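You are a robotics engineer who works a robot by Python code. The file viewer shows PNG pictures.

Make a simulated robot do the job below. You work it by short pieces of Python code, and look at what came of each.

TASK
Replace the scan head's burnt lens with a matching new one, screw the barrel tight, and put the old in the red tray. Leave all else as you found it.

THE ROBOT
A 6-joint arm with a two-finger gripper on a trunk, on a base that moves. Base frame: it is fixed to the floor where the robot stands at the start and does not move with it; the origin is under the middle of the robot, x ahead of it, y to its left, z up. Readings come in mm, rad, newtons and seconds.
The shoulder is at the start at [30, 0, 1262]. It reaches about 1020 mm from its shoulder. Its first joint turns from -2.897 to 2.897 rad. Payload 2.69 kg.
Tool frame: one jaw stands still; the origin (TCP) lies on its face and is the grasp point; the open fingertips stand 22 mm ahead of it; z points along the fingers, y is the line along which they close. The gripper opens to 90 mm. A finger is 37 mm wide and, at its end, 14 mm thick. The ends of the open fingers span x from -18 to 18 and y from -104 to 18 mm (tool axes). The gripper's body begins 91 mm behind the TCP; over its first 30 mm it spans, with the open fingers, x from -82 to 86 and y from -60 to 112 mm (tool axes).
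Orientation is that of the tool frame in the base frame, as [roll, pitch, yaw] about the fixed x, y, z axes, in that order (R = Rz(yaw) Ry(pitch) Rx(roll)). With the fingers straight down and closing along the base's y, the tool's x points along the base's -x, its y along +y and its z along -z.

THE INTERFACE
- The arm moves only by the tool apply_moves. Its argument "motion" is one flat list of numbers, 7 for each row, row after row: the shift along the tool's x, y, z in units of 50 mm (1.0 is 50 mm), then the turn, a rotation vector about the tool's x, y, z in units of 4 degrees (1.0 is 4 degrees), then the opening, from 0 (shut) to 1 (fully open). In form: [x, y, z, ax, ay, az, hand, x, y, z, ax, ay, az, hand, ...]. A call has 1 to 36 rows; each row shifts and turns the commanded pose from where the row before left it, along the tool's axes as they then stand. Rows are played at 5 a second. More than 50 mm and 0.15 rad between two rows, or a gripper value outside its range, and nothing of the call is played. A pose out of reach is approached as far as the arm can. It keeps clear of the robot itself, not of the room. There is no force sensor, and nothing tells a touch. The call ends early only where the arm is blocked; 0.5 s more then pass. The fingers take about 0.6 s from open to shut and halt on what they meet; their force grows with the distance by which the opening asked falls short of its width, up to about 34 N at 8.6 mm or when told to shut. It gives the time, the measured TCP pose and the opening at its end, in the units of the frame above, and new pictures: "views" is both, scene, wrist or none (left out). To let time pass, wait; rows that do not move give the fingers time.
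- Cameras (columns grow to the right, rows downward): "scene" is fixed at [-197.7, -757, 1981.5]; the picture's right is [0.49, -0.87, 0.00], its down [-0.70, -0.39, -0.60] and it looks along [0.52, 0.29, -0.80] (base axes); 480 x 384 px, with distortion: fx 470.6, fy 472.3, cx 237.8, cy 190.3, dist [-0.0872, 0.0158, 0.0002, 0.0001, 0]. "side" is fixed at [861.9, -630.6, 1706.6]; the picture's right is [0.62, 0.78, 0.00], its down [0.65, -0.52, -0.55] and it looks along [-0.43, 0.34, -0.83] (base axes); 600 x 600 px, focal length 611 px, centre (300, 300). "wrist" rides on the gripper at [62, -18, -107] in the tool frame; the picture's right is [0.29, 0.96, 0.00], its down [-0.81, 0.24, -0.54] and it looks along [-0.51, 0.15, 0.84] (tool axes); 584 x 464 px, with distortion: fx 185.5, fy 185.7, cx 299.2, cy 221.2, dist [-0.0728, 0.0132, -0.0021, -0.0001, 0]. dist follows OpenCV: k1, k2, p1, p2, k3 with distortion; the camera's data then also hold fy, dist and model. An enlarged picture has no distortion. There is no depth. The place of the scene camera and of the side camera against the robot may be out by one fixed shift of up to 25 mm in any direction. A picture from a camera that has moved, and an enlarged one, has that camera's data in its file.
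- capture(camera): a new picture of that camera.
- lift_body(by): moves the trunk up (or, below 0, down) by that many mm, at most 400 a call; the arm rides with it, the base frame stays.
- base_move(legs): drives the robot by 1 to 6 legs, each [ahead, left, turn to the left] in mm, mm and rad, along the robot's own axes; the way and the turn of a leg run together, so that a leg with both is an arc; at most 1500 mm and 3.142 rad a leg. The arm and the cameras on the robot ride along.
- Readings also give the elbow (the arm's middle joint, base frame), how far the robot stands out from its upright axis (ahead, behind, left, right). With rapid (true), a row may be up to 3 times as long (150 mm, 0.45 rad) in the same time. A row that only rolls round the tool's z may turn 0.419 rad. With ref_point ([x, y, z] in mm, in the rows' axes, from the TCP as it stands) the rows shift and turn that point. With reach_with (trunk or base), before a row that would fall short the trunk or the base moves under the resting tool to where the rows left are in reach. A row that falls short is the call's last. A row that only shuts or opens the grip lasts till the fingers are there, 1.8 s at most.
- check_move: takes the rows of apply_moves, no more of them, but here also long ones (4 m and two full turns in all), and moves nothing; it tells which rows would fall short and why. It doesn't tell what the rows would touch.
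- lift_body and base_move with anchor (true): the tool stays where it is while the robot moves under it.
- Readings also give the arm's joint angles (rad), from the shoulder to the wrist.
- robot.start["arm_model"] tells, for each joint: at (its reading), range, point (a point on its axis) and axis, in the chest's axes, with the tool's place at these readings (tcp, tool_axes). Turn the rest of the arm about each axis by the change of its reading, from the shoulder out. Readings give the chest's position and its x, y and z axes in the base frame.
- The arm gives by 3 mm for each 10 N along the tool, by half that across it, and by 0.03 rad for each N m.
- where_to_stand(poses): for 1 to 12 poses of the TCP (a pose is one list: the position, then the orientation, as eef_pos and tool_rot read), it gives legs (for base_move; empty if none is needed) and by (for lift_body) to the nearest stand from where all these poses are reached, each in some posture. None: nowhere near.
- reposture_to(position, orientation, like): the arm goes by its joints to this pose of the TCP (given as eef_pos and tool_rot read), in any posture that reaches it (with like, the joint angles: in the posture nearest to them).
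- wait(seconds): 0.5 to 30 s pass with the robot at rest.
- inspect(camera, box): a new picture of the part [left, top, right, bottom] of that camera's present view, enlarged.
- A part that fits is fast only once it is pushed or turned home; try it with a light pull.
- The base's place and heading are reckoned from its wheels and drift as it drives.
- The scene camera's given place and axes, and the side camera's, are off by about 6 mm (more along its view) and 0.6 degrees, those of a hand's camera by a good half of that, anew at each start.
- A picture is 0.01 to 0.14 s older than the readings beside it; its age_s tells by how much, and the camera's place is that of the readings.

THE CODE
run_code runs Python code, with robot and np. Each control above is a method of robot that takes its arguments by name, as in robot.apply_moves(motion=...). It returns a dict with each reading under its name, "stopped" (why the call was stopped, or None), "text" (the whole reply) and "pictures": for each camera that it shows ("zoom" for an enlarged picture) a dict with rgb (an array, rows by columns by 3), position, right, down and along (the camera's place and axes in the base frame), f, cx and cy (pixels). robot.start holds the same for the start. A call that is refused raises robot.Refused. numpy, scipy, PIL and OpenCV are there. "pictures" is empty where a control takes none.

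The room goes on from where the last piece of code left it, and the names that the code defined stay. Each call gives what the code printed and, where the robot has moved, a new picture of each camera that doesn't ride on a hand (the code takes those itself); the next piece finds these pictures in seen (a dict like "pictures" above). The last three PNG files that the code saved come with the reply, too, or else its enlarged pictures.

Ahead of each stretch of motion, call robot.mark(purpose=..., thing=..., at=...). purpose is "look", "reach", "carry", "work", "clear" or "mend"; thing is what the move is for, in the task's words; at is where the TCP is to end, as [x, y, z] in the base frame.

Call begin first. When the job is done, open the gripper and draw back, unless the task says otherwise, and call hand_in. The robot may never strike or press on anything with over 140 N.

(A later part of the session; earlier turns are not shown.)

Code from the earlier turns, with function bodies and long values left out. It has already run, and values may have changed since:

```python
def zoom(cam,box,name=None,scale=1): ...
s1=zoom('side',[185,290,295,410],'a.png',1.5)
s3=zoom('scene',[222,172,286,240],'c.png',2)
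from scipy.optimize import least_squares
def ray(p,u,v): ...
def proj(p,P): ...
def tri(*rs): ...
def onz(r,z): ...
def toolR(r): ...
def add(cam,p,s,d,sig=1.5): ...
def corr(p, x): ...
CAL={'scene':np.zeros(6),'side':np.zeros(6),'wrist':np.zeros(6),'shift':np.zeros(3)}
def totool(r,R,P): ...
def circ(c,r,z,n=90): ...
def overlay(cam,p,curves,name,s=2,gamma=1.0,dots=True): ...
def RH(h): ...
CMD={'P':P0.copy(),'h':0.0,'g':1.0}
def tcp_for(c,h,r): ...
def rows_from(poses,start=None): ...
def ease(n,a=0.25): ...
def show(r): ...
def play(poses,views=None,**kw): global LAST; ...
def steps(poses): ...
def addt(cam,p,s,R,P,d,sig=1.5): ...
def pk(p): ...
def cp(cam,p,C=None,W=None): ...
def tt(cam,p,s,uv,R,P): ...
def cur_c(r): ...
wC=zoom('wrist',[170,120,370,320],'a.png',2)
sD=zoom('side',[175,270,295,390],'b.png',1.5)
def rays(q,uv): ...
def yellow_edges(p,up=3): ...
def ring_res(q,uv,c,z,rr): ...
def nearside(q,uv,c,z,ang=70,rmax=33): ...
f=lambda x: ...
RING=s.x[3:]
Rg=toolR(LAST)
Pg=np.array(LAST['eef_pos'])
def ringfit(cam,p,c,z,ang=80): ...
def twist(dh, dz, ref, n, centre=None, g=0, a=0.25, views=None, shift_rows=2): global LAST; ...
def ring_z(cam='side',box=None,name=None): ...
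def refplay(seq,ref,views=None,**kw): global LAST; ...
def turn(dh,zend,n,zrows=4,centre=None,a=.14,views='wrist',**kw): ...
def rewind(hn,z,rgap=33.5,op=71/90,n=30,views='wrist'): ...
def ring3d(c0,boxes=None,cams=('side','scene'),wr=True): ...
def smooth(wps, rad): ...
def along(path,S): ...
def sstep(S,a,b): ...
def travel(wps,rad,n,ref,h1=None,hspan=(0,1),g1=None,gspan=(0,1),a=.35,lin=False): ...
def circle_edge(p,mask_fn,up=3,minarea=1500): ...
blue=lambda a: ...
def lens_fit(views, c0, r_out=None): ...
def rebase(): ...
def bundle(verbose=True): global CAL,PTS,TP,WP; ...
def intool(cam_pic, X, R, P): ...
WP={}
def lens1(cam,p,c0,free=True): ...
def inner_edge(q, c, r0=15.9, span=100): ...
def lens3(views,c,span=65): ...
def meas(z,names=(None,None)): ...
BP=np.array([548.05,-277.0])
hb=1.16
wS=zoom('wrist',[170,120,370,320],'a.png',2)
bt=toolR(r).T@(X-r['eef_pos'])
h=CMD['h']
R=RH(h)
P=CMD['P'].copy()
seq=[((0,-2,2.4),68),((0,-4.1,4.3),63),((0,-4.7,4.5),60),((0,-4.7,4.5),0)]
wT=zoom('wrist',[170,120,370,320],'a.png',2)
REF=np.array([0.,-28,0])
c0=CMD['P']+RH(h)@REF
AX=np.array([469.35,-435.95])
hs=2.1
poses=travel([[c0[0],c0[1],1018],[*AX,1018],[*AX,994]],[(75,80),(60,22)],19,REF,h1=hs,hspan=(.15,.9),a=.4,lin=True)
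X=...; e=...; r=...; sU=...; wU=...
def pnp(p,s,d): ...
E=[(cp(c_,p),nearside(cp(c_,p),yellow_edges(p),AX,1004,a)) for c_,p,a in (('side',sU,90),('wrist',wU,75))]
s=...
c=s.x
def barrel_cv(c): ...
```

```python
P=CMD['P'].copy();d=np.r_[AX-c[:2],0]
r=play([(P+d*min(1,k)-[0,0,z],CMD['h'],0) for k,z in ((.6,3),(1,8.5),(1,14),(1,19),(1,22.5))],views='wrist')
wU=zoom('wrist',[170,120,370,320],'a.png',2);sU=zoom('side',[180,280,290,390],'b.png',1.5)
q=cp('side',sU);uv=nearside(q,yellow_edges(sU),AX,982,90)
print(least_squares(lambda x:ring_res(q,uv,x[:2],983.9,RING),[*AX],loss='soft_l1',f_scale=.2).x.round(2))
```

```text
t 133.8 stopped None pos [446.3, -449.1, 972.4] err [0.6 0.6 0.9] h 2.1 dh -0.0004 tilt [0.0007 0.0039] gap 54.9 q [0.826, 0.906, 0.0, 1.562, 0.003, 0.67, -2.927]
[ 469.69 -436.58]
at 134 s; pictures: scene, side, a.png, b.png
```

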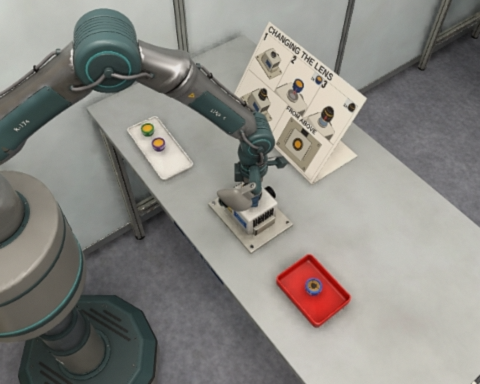

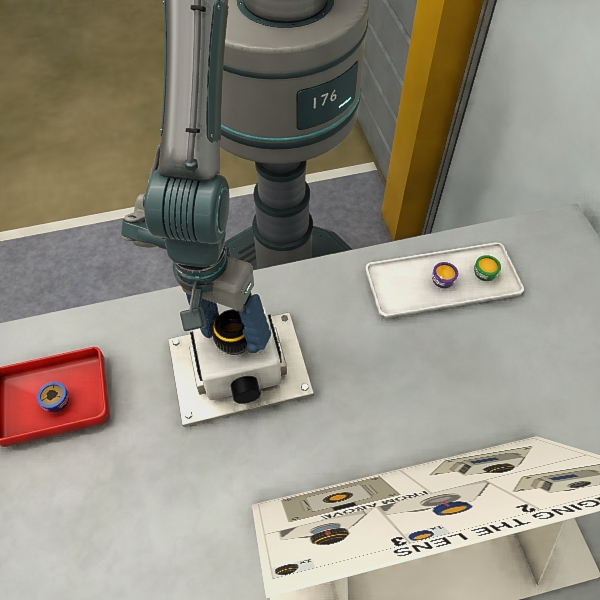

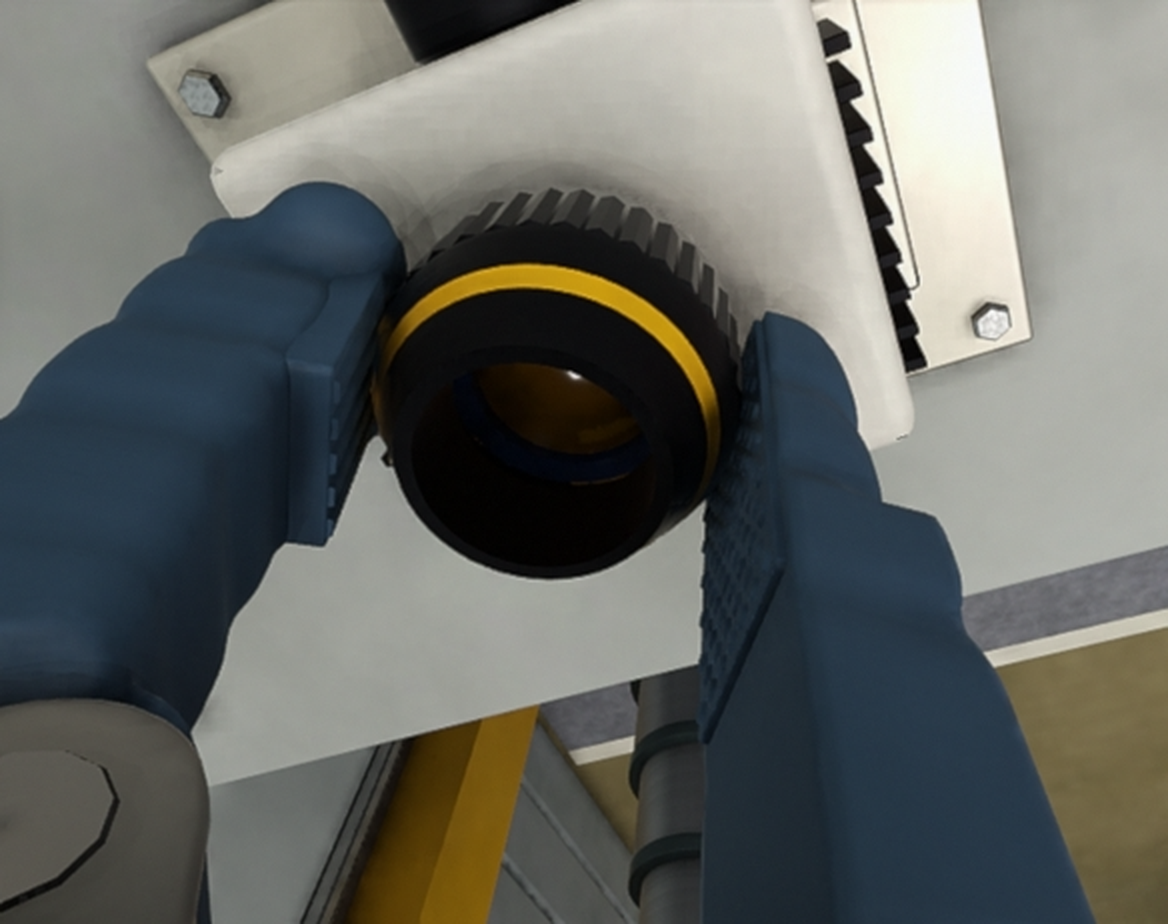

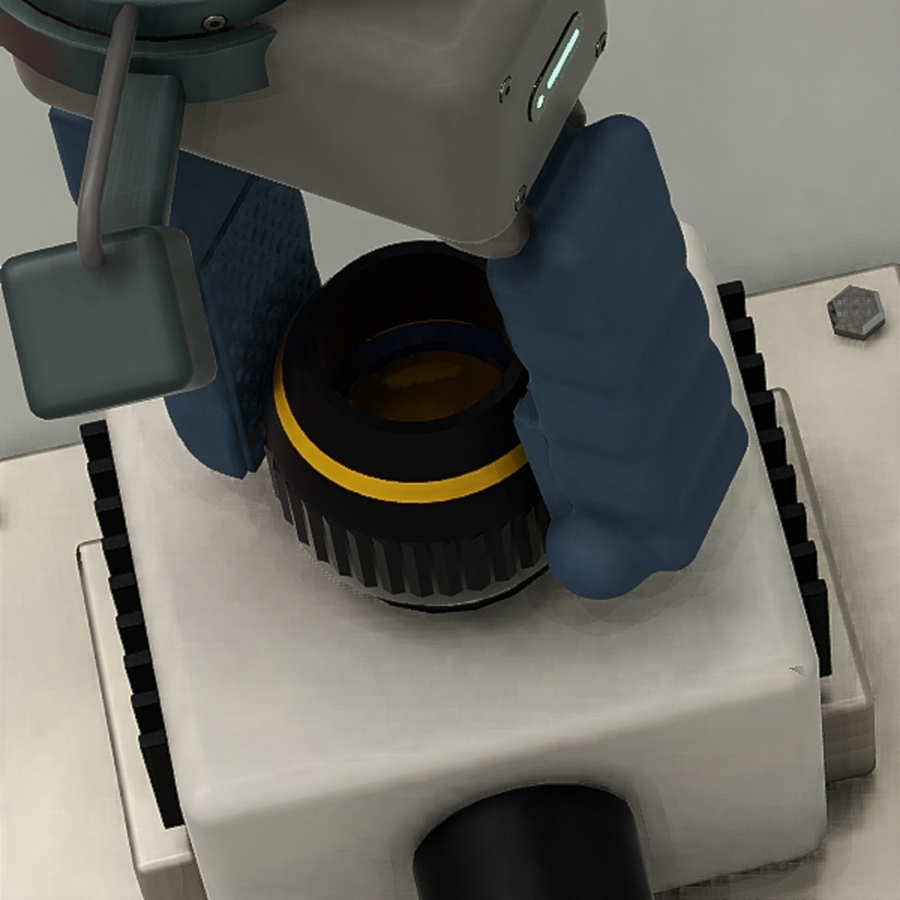

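```python
P=CMD['P'].copy()
robot.mark(purpose='work',thing='barrel',at=[float(x) for x in P-[0,0,6.5]])
r=play([(P+[-.3,.5,-z],CMD['h'],0) for z in (1.5,4,6.5)],views='wrist')
ZR0=975.7
def ringz_old(p,cam='side'):
    q=cp(cam,p);uv=nearside(q,yellow_edges(p),AX,978,95,40)
    return least_squares(lambda x:ring_res(q,uv,AX,x[0],RING),[978],loss='soft_l1',f_scale=.2).x.round(2)
print('tight refs',ringz_old(s1),ringz_old(sD),ringz_old(s3,'scene'))
print(ring_z('side',name='b.png'));wU=zoom('wrist',[170,120,370,320],'a.png',2)
```

```text
t 134.6 stopped None pos [445.8, -448.5, 969.6] err [0.4 0.7 4.6] h 2.1 dh -0.0004 tilt [0.0017 0.0022] gap 54.5 q [0.826, 0.913, 0.0, 1.56, 0.005, 0.665, -2.929]
tight refs [975.69] [975.71] [975.47]
('side', array([979.73]), 168, np.float64(0.15))
at 135 s; pictures: scene, side, b.png, a.png
```

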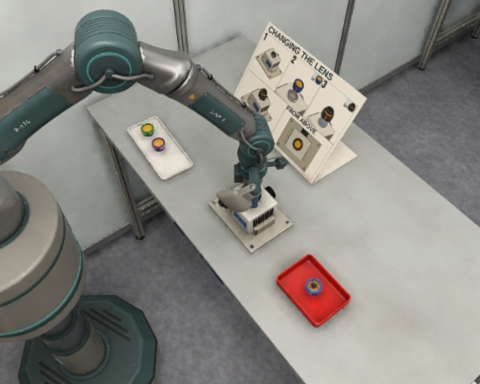

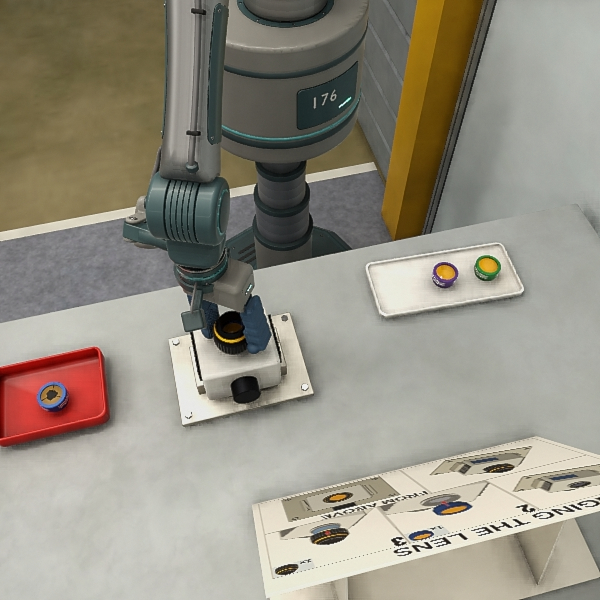

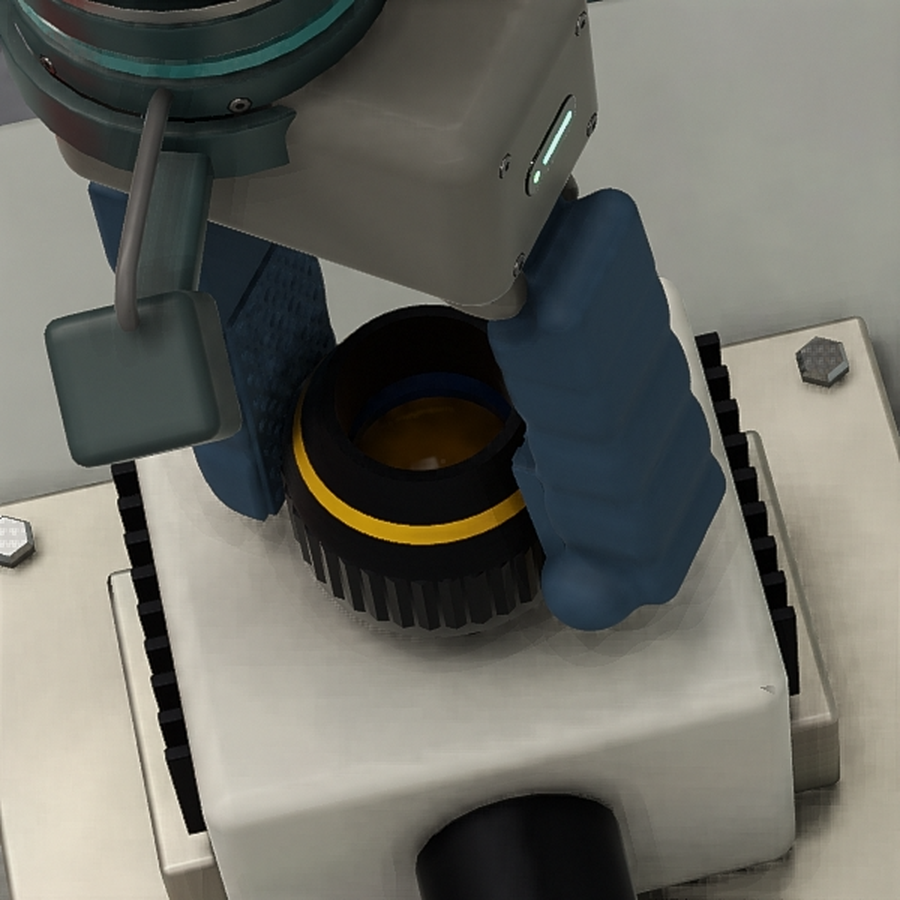

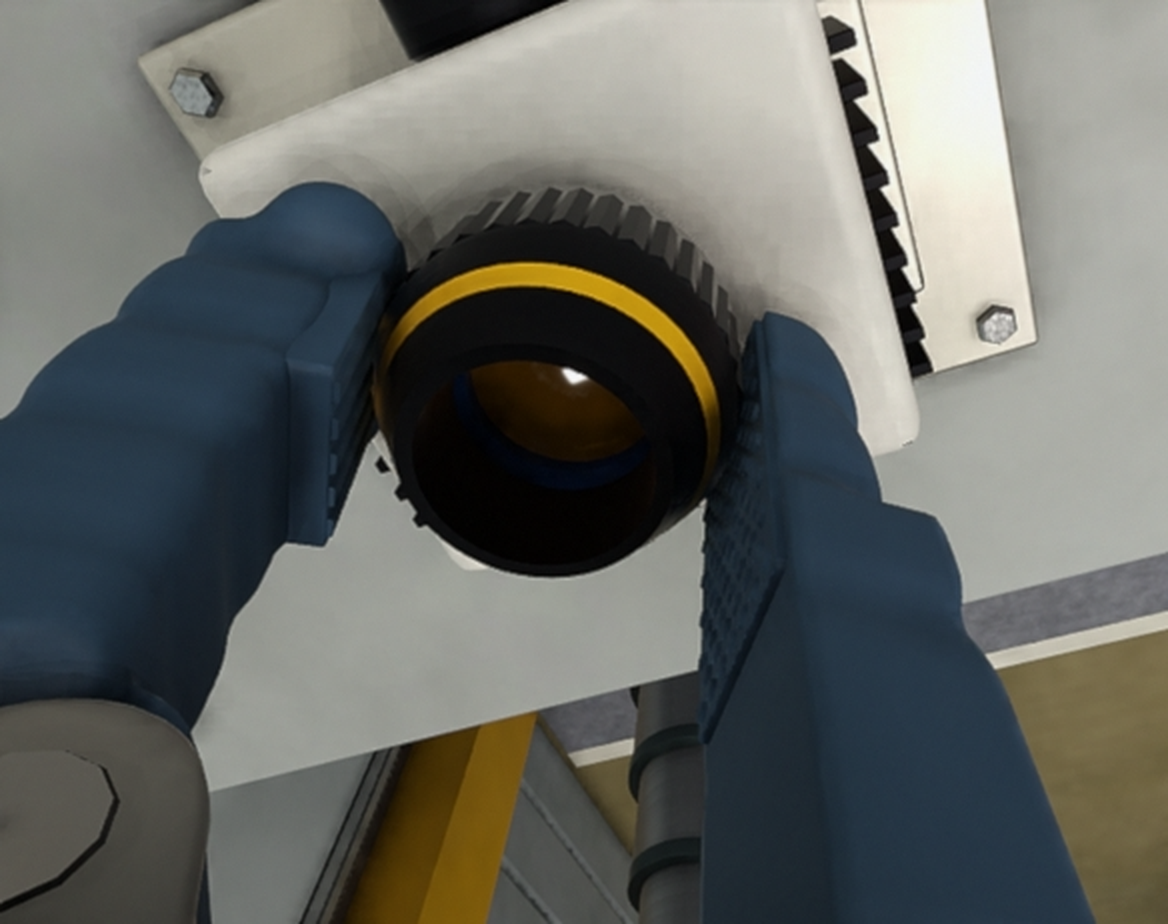

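```python
REF=np.array([0.7,-27.6,0.]);CA=np.array([469.3,-436.3]);IN=0
robot.mark(purpose='work',thing='barrel',at=[float(x) for x in np.r_[AX,967.5]-RH(0.1)@REF])
r=turn(-2.0,CMD['P'][2],16,zrows=8);IN+=2.0
print(ring_z('side',name='b.png'),ring_z('scene'),'thread',979.73-IN/2/np.pi);wU=zoom('wrist',[170,120,370,320],'a.png',2)
```

```text
t 138.2 stopped None pos [467.1, -408.5, 968.3] err [-0.1  0.3  3.3] h 0.1 dh -0.0014 tilt [-0.0016 -0.0038] gap 54.5 q [0.75, 0.892, 0.0, 1.613, -0.005, 0.634, -0.843]
  ref now [ 469.1 -436.   968.4] cmd [ 469.3 -436.3  965. ]
('side', array([979.32]), 170, np.float64(0.16)) ('scene', array([979.18]), 90, np.float64(0.17)) thread 979.4116901138162
at 138 s; pictures: scene, side, b.png, a.png
```

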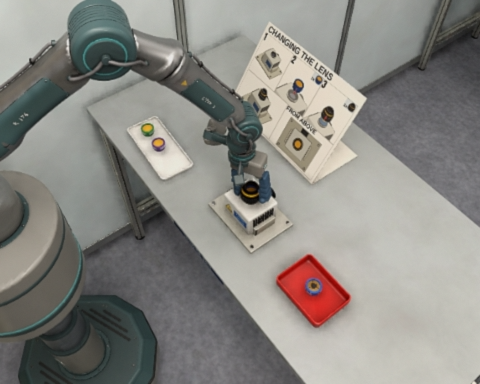

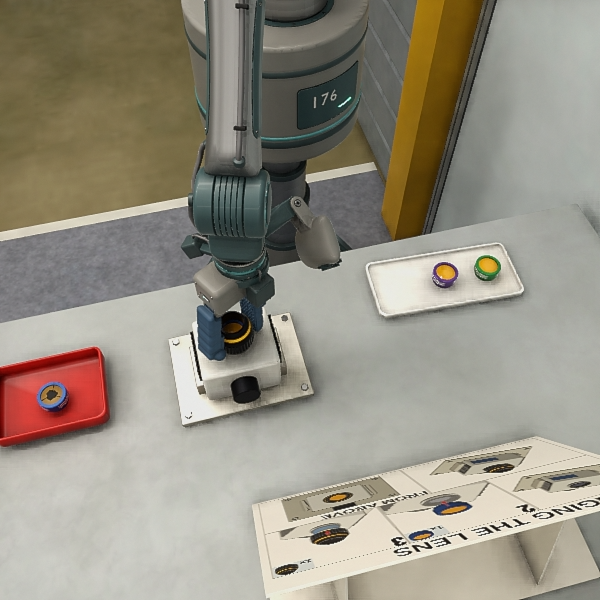

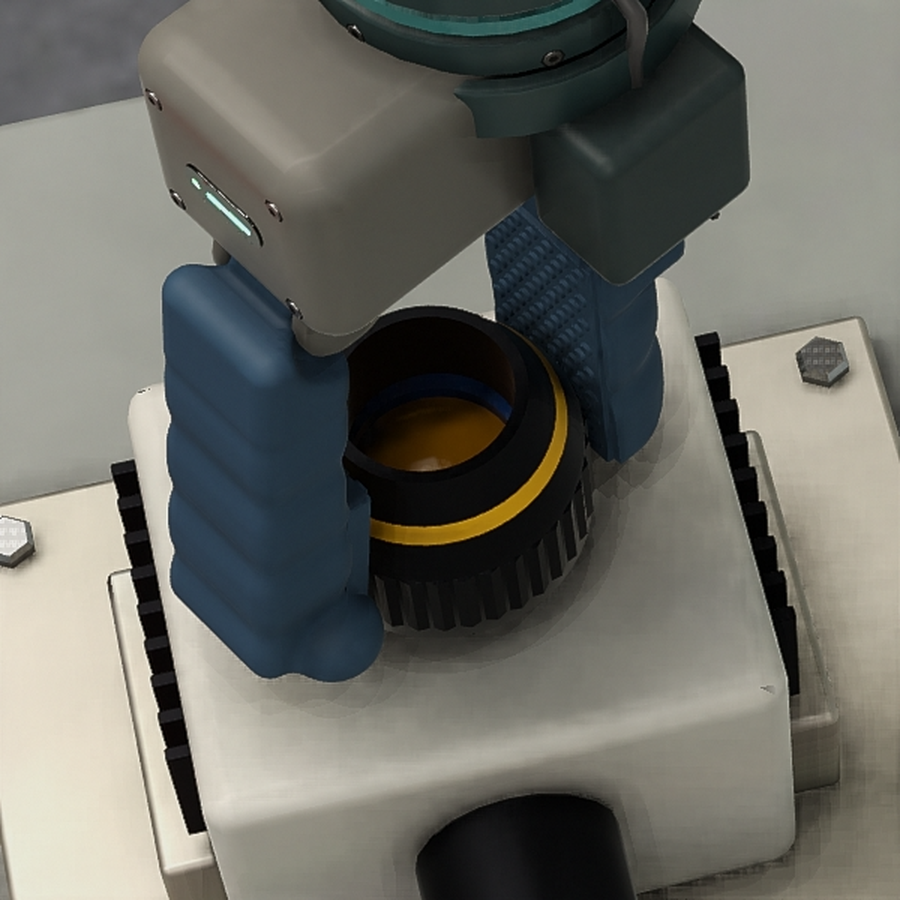

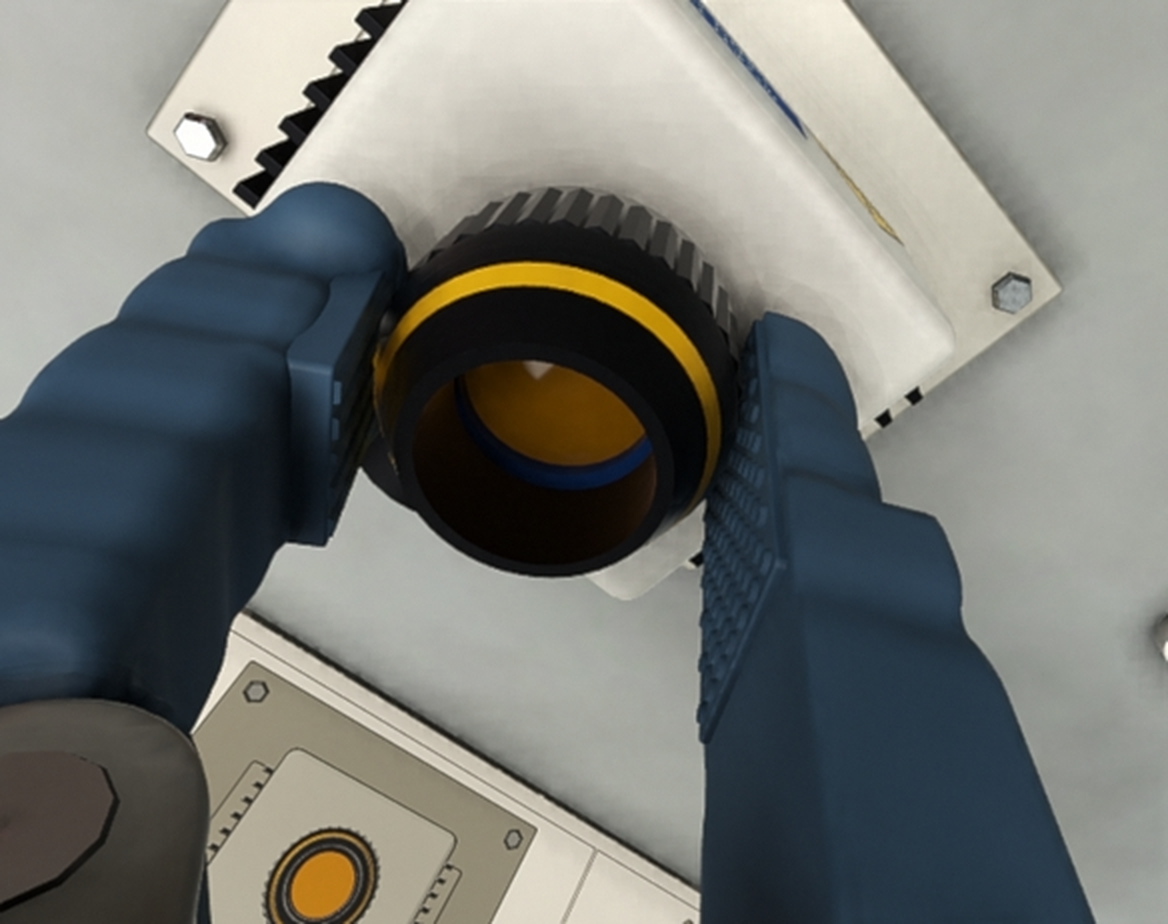

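```python
hE=-3.72
robot.mark(purpose='work',thing='barrel',at=[float(x) for x in np.r_[AX,967]-RH(hE)@REF])
dh=hE-CMD['h'];r=turn(dh,CMD['P'][2]+.3,30,zrows=30,a=.13);IN-=dh
rz=ring_z('side');print(IN,rz,ring_z('scene'),'thread',979.73-IN/2/np.pi);wU=zoom('wrist',[170,120,370,320],'a.png',2)
if not r['stopped'] and abs(rz[1][0]-(979.73-IN/2/np.pi))<.35:
    robot.mark(purpose='reach',thing='barrel',at=[float(x) for x in tcp_for([*CA,965],hs,28)])
    r=rewind(hs,964.5)
    print(ring_z('side',name='b.png'));wU=zoom('wrist',[170,120,370,320],'c.png',2)
    X,uv,e=ringfit('wrist',wU,AX,979,75);print(X,e,toolR(r).T@(X-r['eef_pos']))
```

```text
t 144.4 stopped None pos [454.2, -457.5, 967.9] err [0.6 1.5 2.6] h -3.72 dh 0.0054 tilt [0.005  0.0022] gap 54.5 q [0.827, 0.939, 0.0, 1.506, 0.009, 0.691, 2.88]
  ref now [ 469.8 -434.7  968. ] cmd [ 469.3 -436.3  965.3]
5.82 ('side', array([978.76]), 159, np.float64(0.18)) ('scene', array([978.51]), 64, np.float64(0.21)) thread 978.8037182312052
t 152.2 stopped None pos [446.2, -450.3, 965.1] err [1.1 0.1 0.6] h 2.1 dh 0.0036 tilt [-0.0022 -0.0013] gap 55.2 q [0.826, 0.922, 0.0, 1.555, -0.002, 0.661, -2.927]
  ref now [ 475.1 -433.3  965. ] cmd [ 474.  -433.5  964.5]
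('side', array([978.8]), 164, np.float64(0.15))
[ 469.74811626 -436.55687047  979.28044136] 0.09862186203124505 [  0.12293039 -27.22799767 -14.25108194]
at 152 s; pictures: scene, side, a.png, b.png, c.png
```

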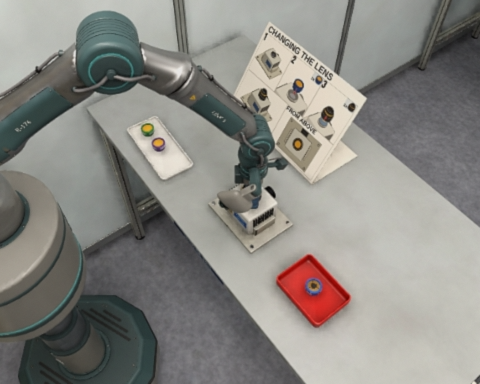

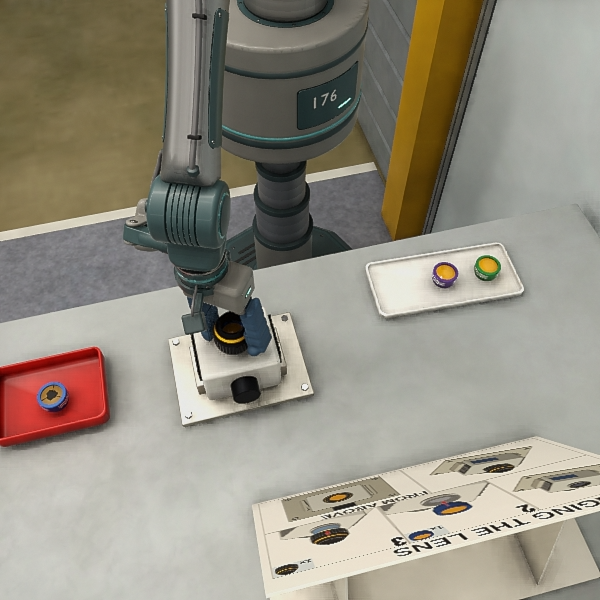

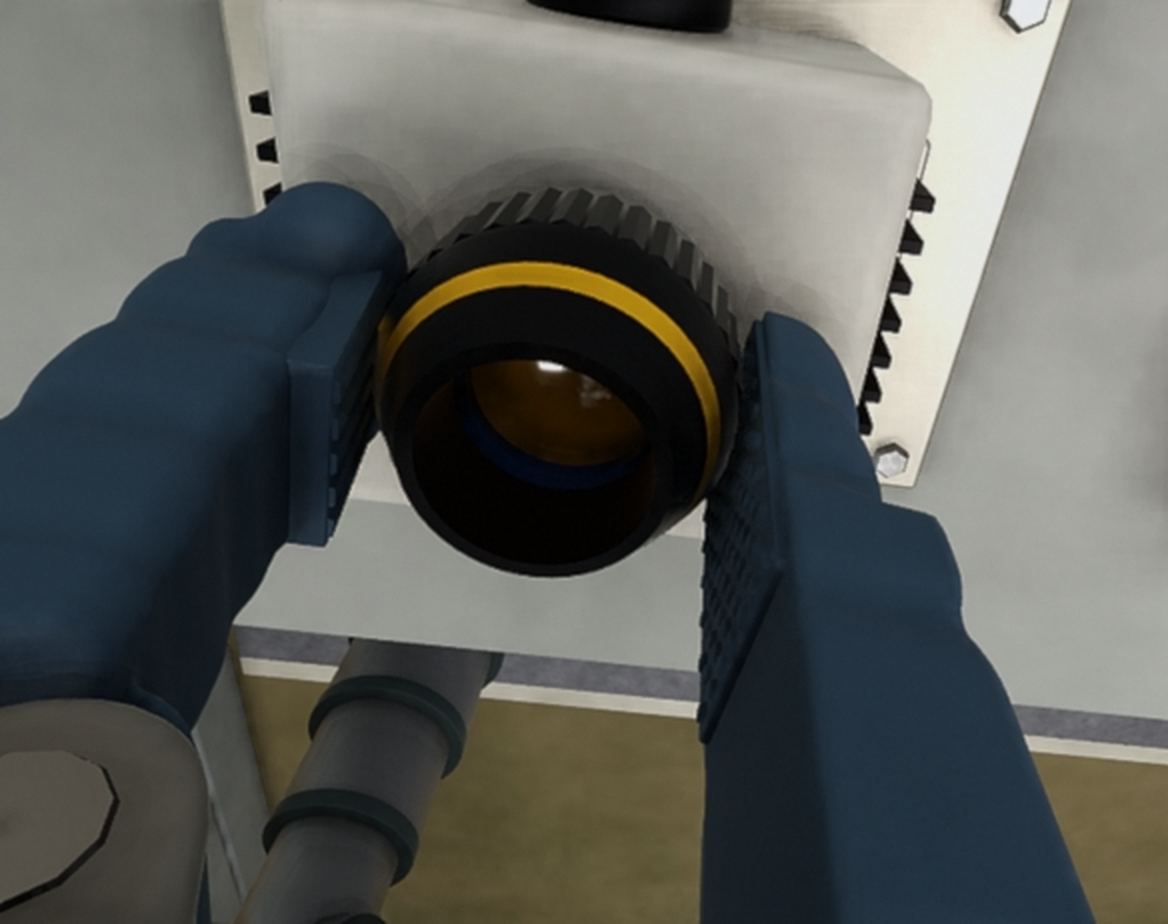

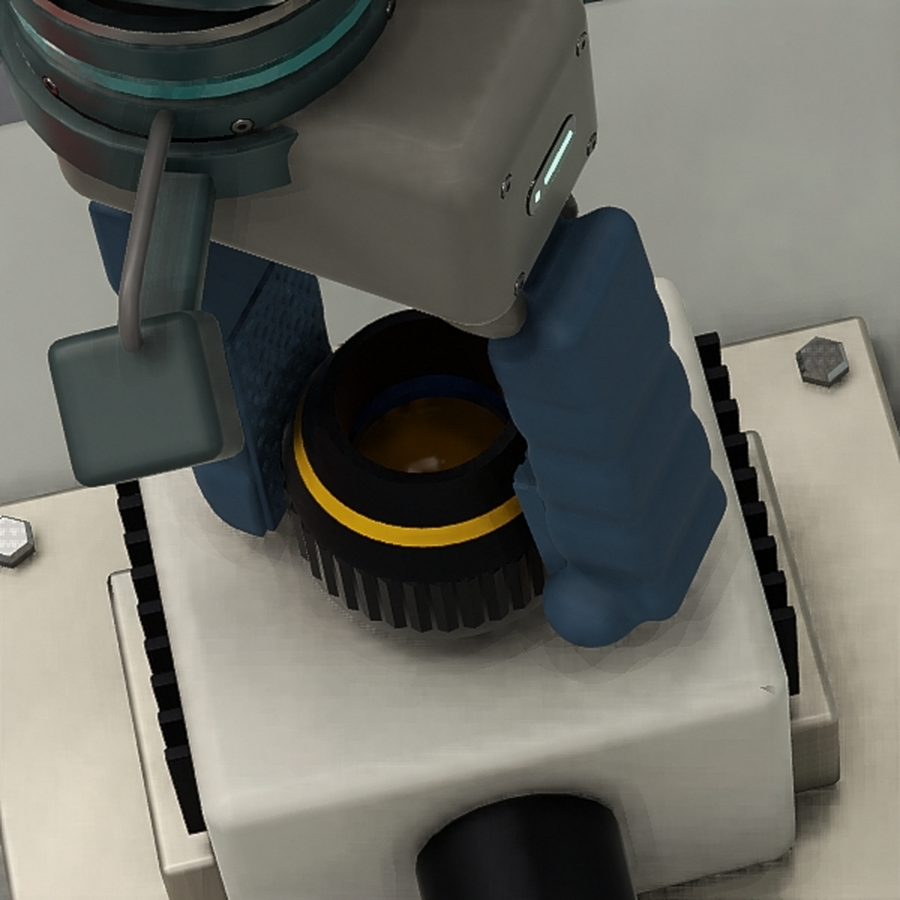

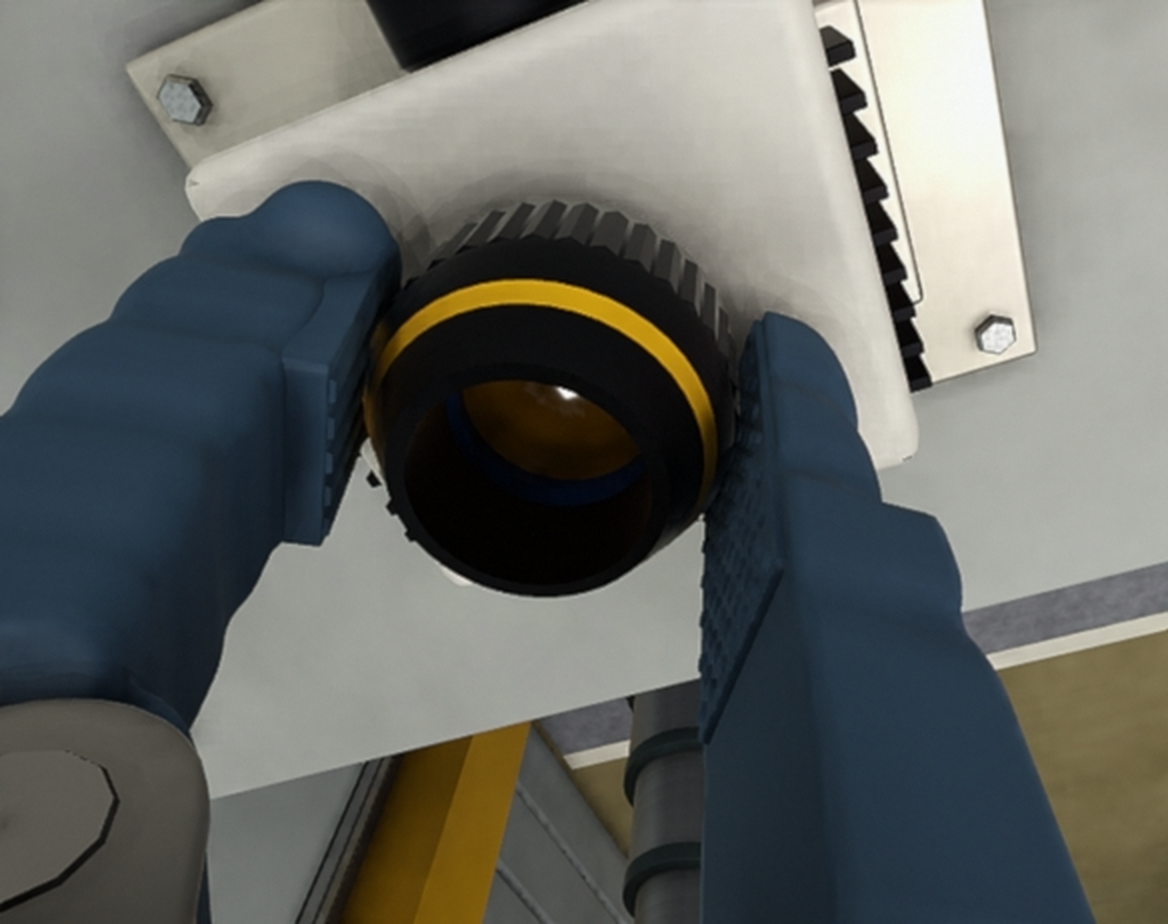

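```python
def stroke():
    global IN
    z=CMD['P'][2]-.9
    robot.mark(purpose='work',thing='barrel',at=[float(x) for x in np.r_[AX,z]-RH(hE)@REF])
    dh=hE-CMD['h'];h=CMD['h'];c0=CMD['P']+RH(h)@REF;S=ease(36,.1)
    r=refplay([(np.r_[c0[:2]+(CA-c0[:2])*min(1,(i+1)/4),c0[2]-.9*s],h+dh*s,0) for i,s in enumerate(S)],REF,'wrist',rapid=True);IN-=dh
    rz=ring_z('side');print(IN,rz,ring_z('scene'),'thread',979.73-IN/2/np.pi);zoom('wrist',[170,120,370,320],'a.png',2)
    return not r['stopped'] and abs(rz[1][0]-(979.73-IN/2/np.pi))<.3
def regrip(hn,z):
    global wU
    robot.mark(purpose='reach',thing='barrel',at=[float(x) for x in tcp_for([*CA,z],hn,28)])
    r=rewind(hn,z,n=int(np.ceil(abs(hn-CMD['h'])/5.82*30)))
    print(ring_z('side',name='b.png'));wU=zoom('wrist',[170,120,370,320],'c.png',2)
    X,uv,e=ringfit('wrist',wU,AX,978,75);print(X,e,toolR(r).T@(X-r['eef_pos']))
REF=np.array([-0.4,-27.7,0.])
if stroke(): regrip(hs,963.7)
```

```text
t 159.8 stopped None pos [456.3, -459.4, 964.4] err [1.8 0.3 0.8] h -3.72 dh -0.0036 tilt [ 0.0048 -0.0036] gap 55.2 q [0.826, 0.942, 0.0, 1.508, 0.003, 0.684, 2.896]
  ref now [ 471.2 -436.   964.4] cmd [ 469.3 -436.3  963.6]
11.64 ('side', array([977.86]), 147, np.float64(0.2)) ('scene', array([977.66]), 66, np.float64(0.2)) thread 977.8774364624104
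t 168.1 stopped None pos [446.0, -448.7, 964.2] err [0.9 1.7 0.5] h 2.1 dh -0.0024 tilt [-0.0056  0.0025] gap 55.7 q [0.826, 0.922, 0.0, 1.553, -0.002, 0.667, -2.923]
  ref now [ 475.  -431.9  964.1] cmd [ 474.  -433.5  963.7]
('side', array([977.86]), 168, np.float64(0.15))
[ 469.9818574  -435.88659753  978.80840361] 0.08556207452795239 [  0.90803333 -27.11992566 -14.71065365]
at 168 s; pictures: scene, side, a.png, b.png, c.png
```

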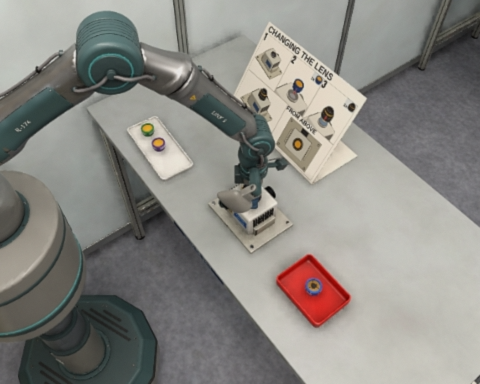

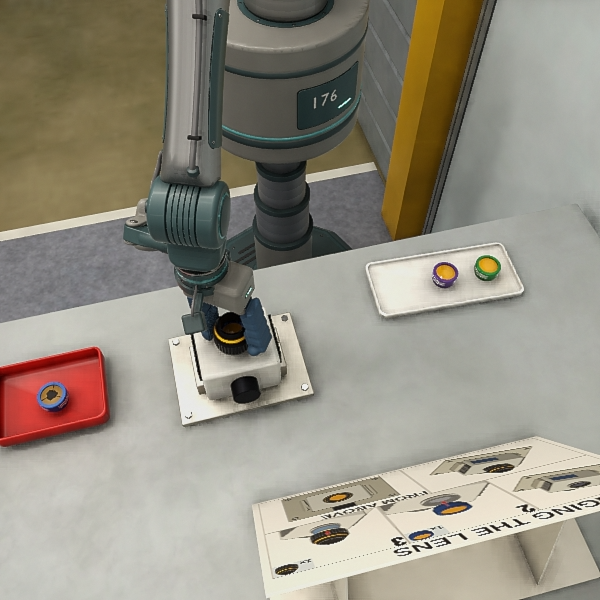

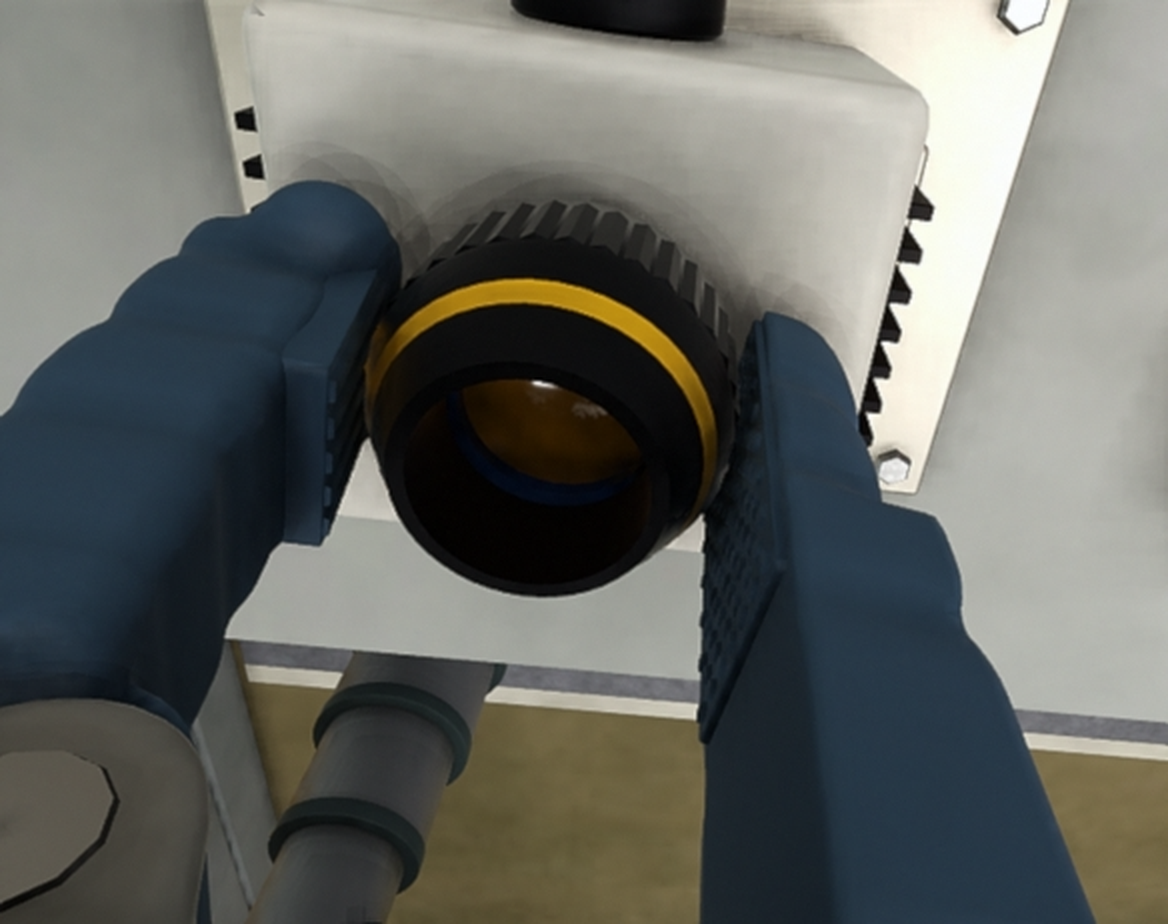

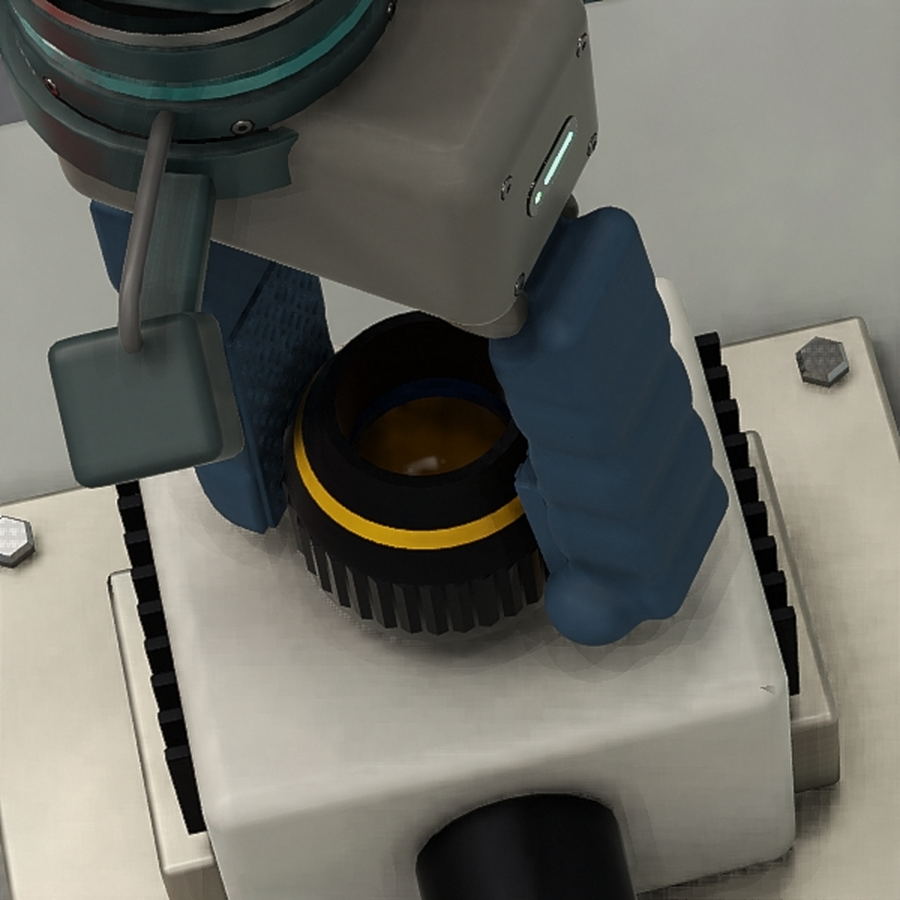

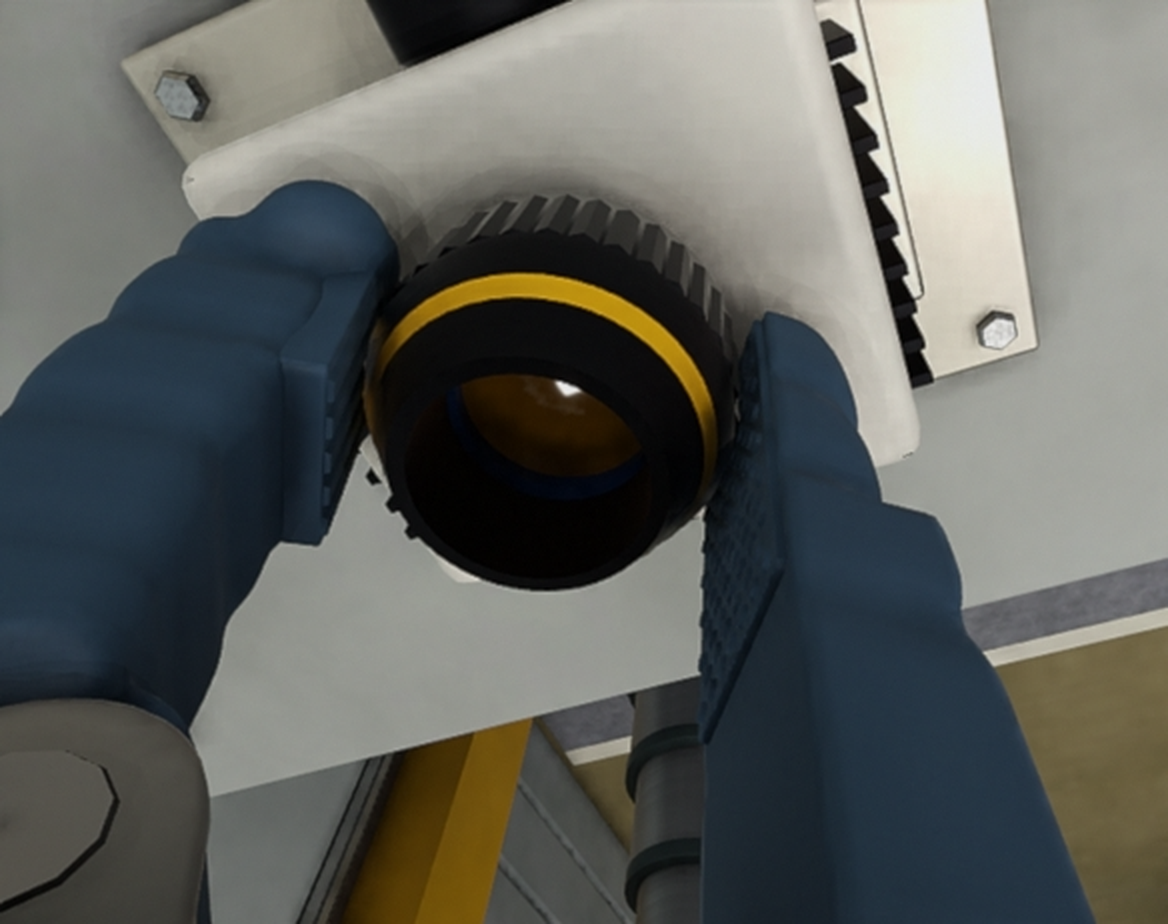

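```python
REF=np.array([0.2,-27.7,0.]);CA=np.array([468.9,-436.6])
if stroke(): regrip(hs,962.8)
```

```text
t 176.0 stopped None pos [453.7, -459.3, 964.2] err [0.1 0.4 1.4] h -3.72 dh -0.0056 tilt [ 0.0002 -0.0033] gap 55.7 q [0.826, 0.942, 0.0, 1.508, -0.002, 0.686, 2.902]
  ref now [ 469.1 -436.3  964.1] cmd [ 468.9 -436.6  962.8]
17.46 ('side', array([976.92]), 152, np.float64(0.2)) ('scene', array([976.65]), 64, np.float64(0.21)) thread 976.9511546936155
t 184.1 stopped None pos [446.1, -450.8, 964.3] err [ 1.4 -0.1  1.5] h 2.1 dh -0.0014 tilt [0.0016 0.0044] gap 55.7 q [0.827, 0.922, 0.0, 1.553, 0.007, 0.665, -2.932]
  ref now [ 475.  -433.9  964.4] cmd [ 473.6 -433.8  962.8]
('side', array([976.92]), 165, np.float64(0.16))
[ 484.00662338 -477.47689679 1080.18412708] 3.1700412706132383e-12 [  41.78977859  -19.72960454 -115.93988502]
at 184 s; pictures: scene, side, a.png, b.png, c.png
```

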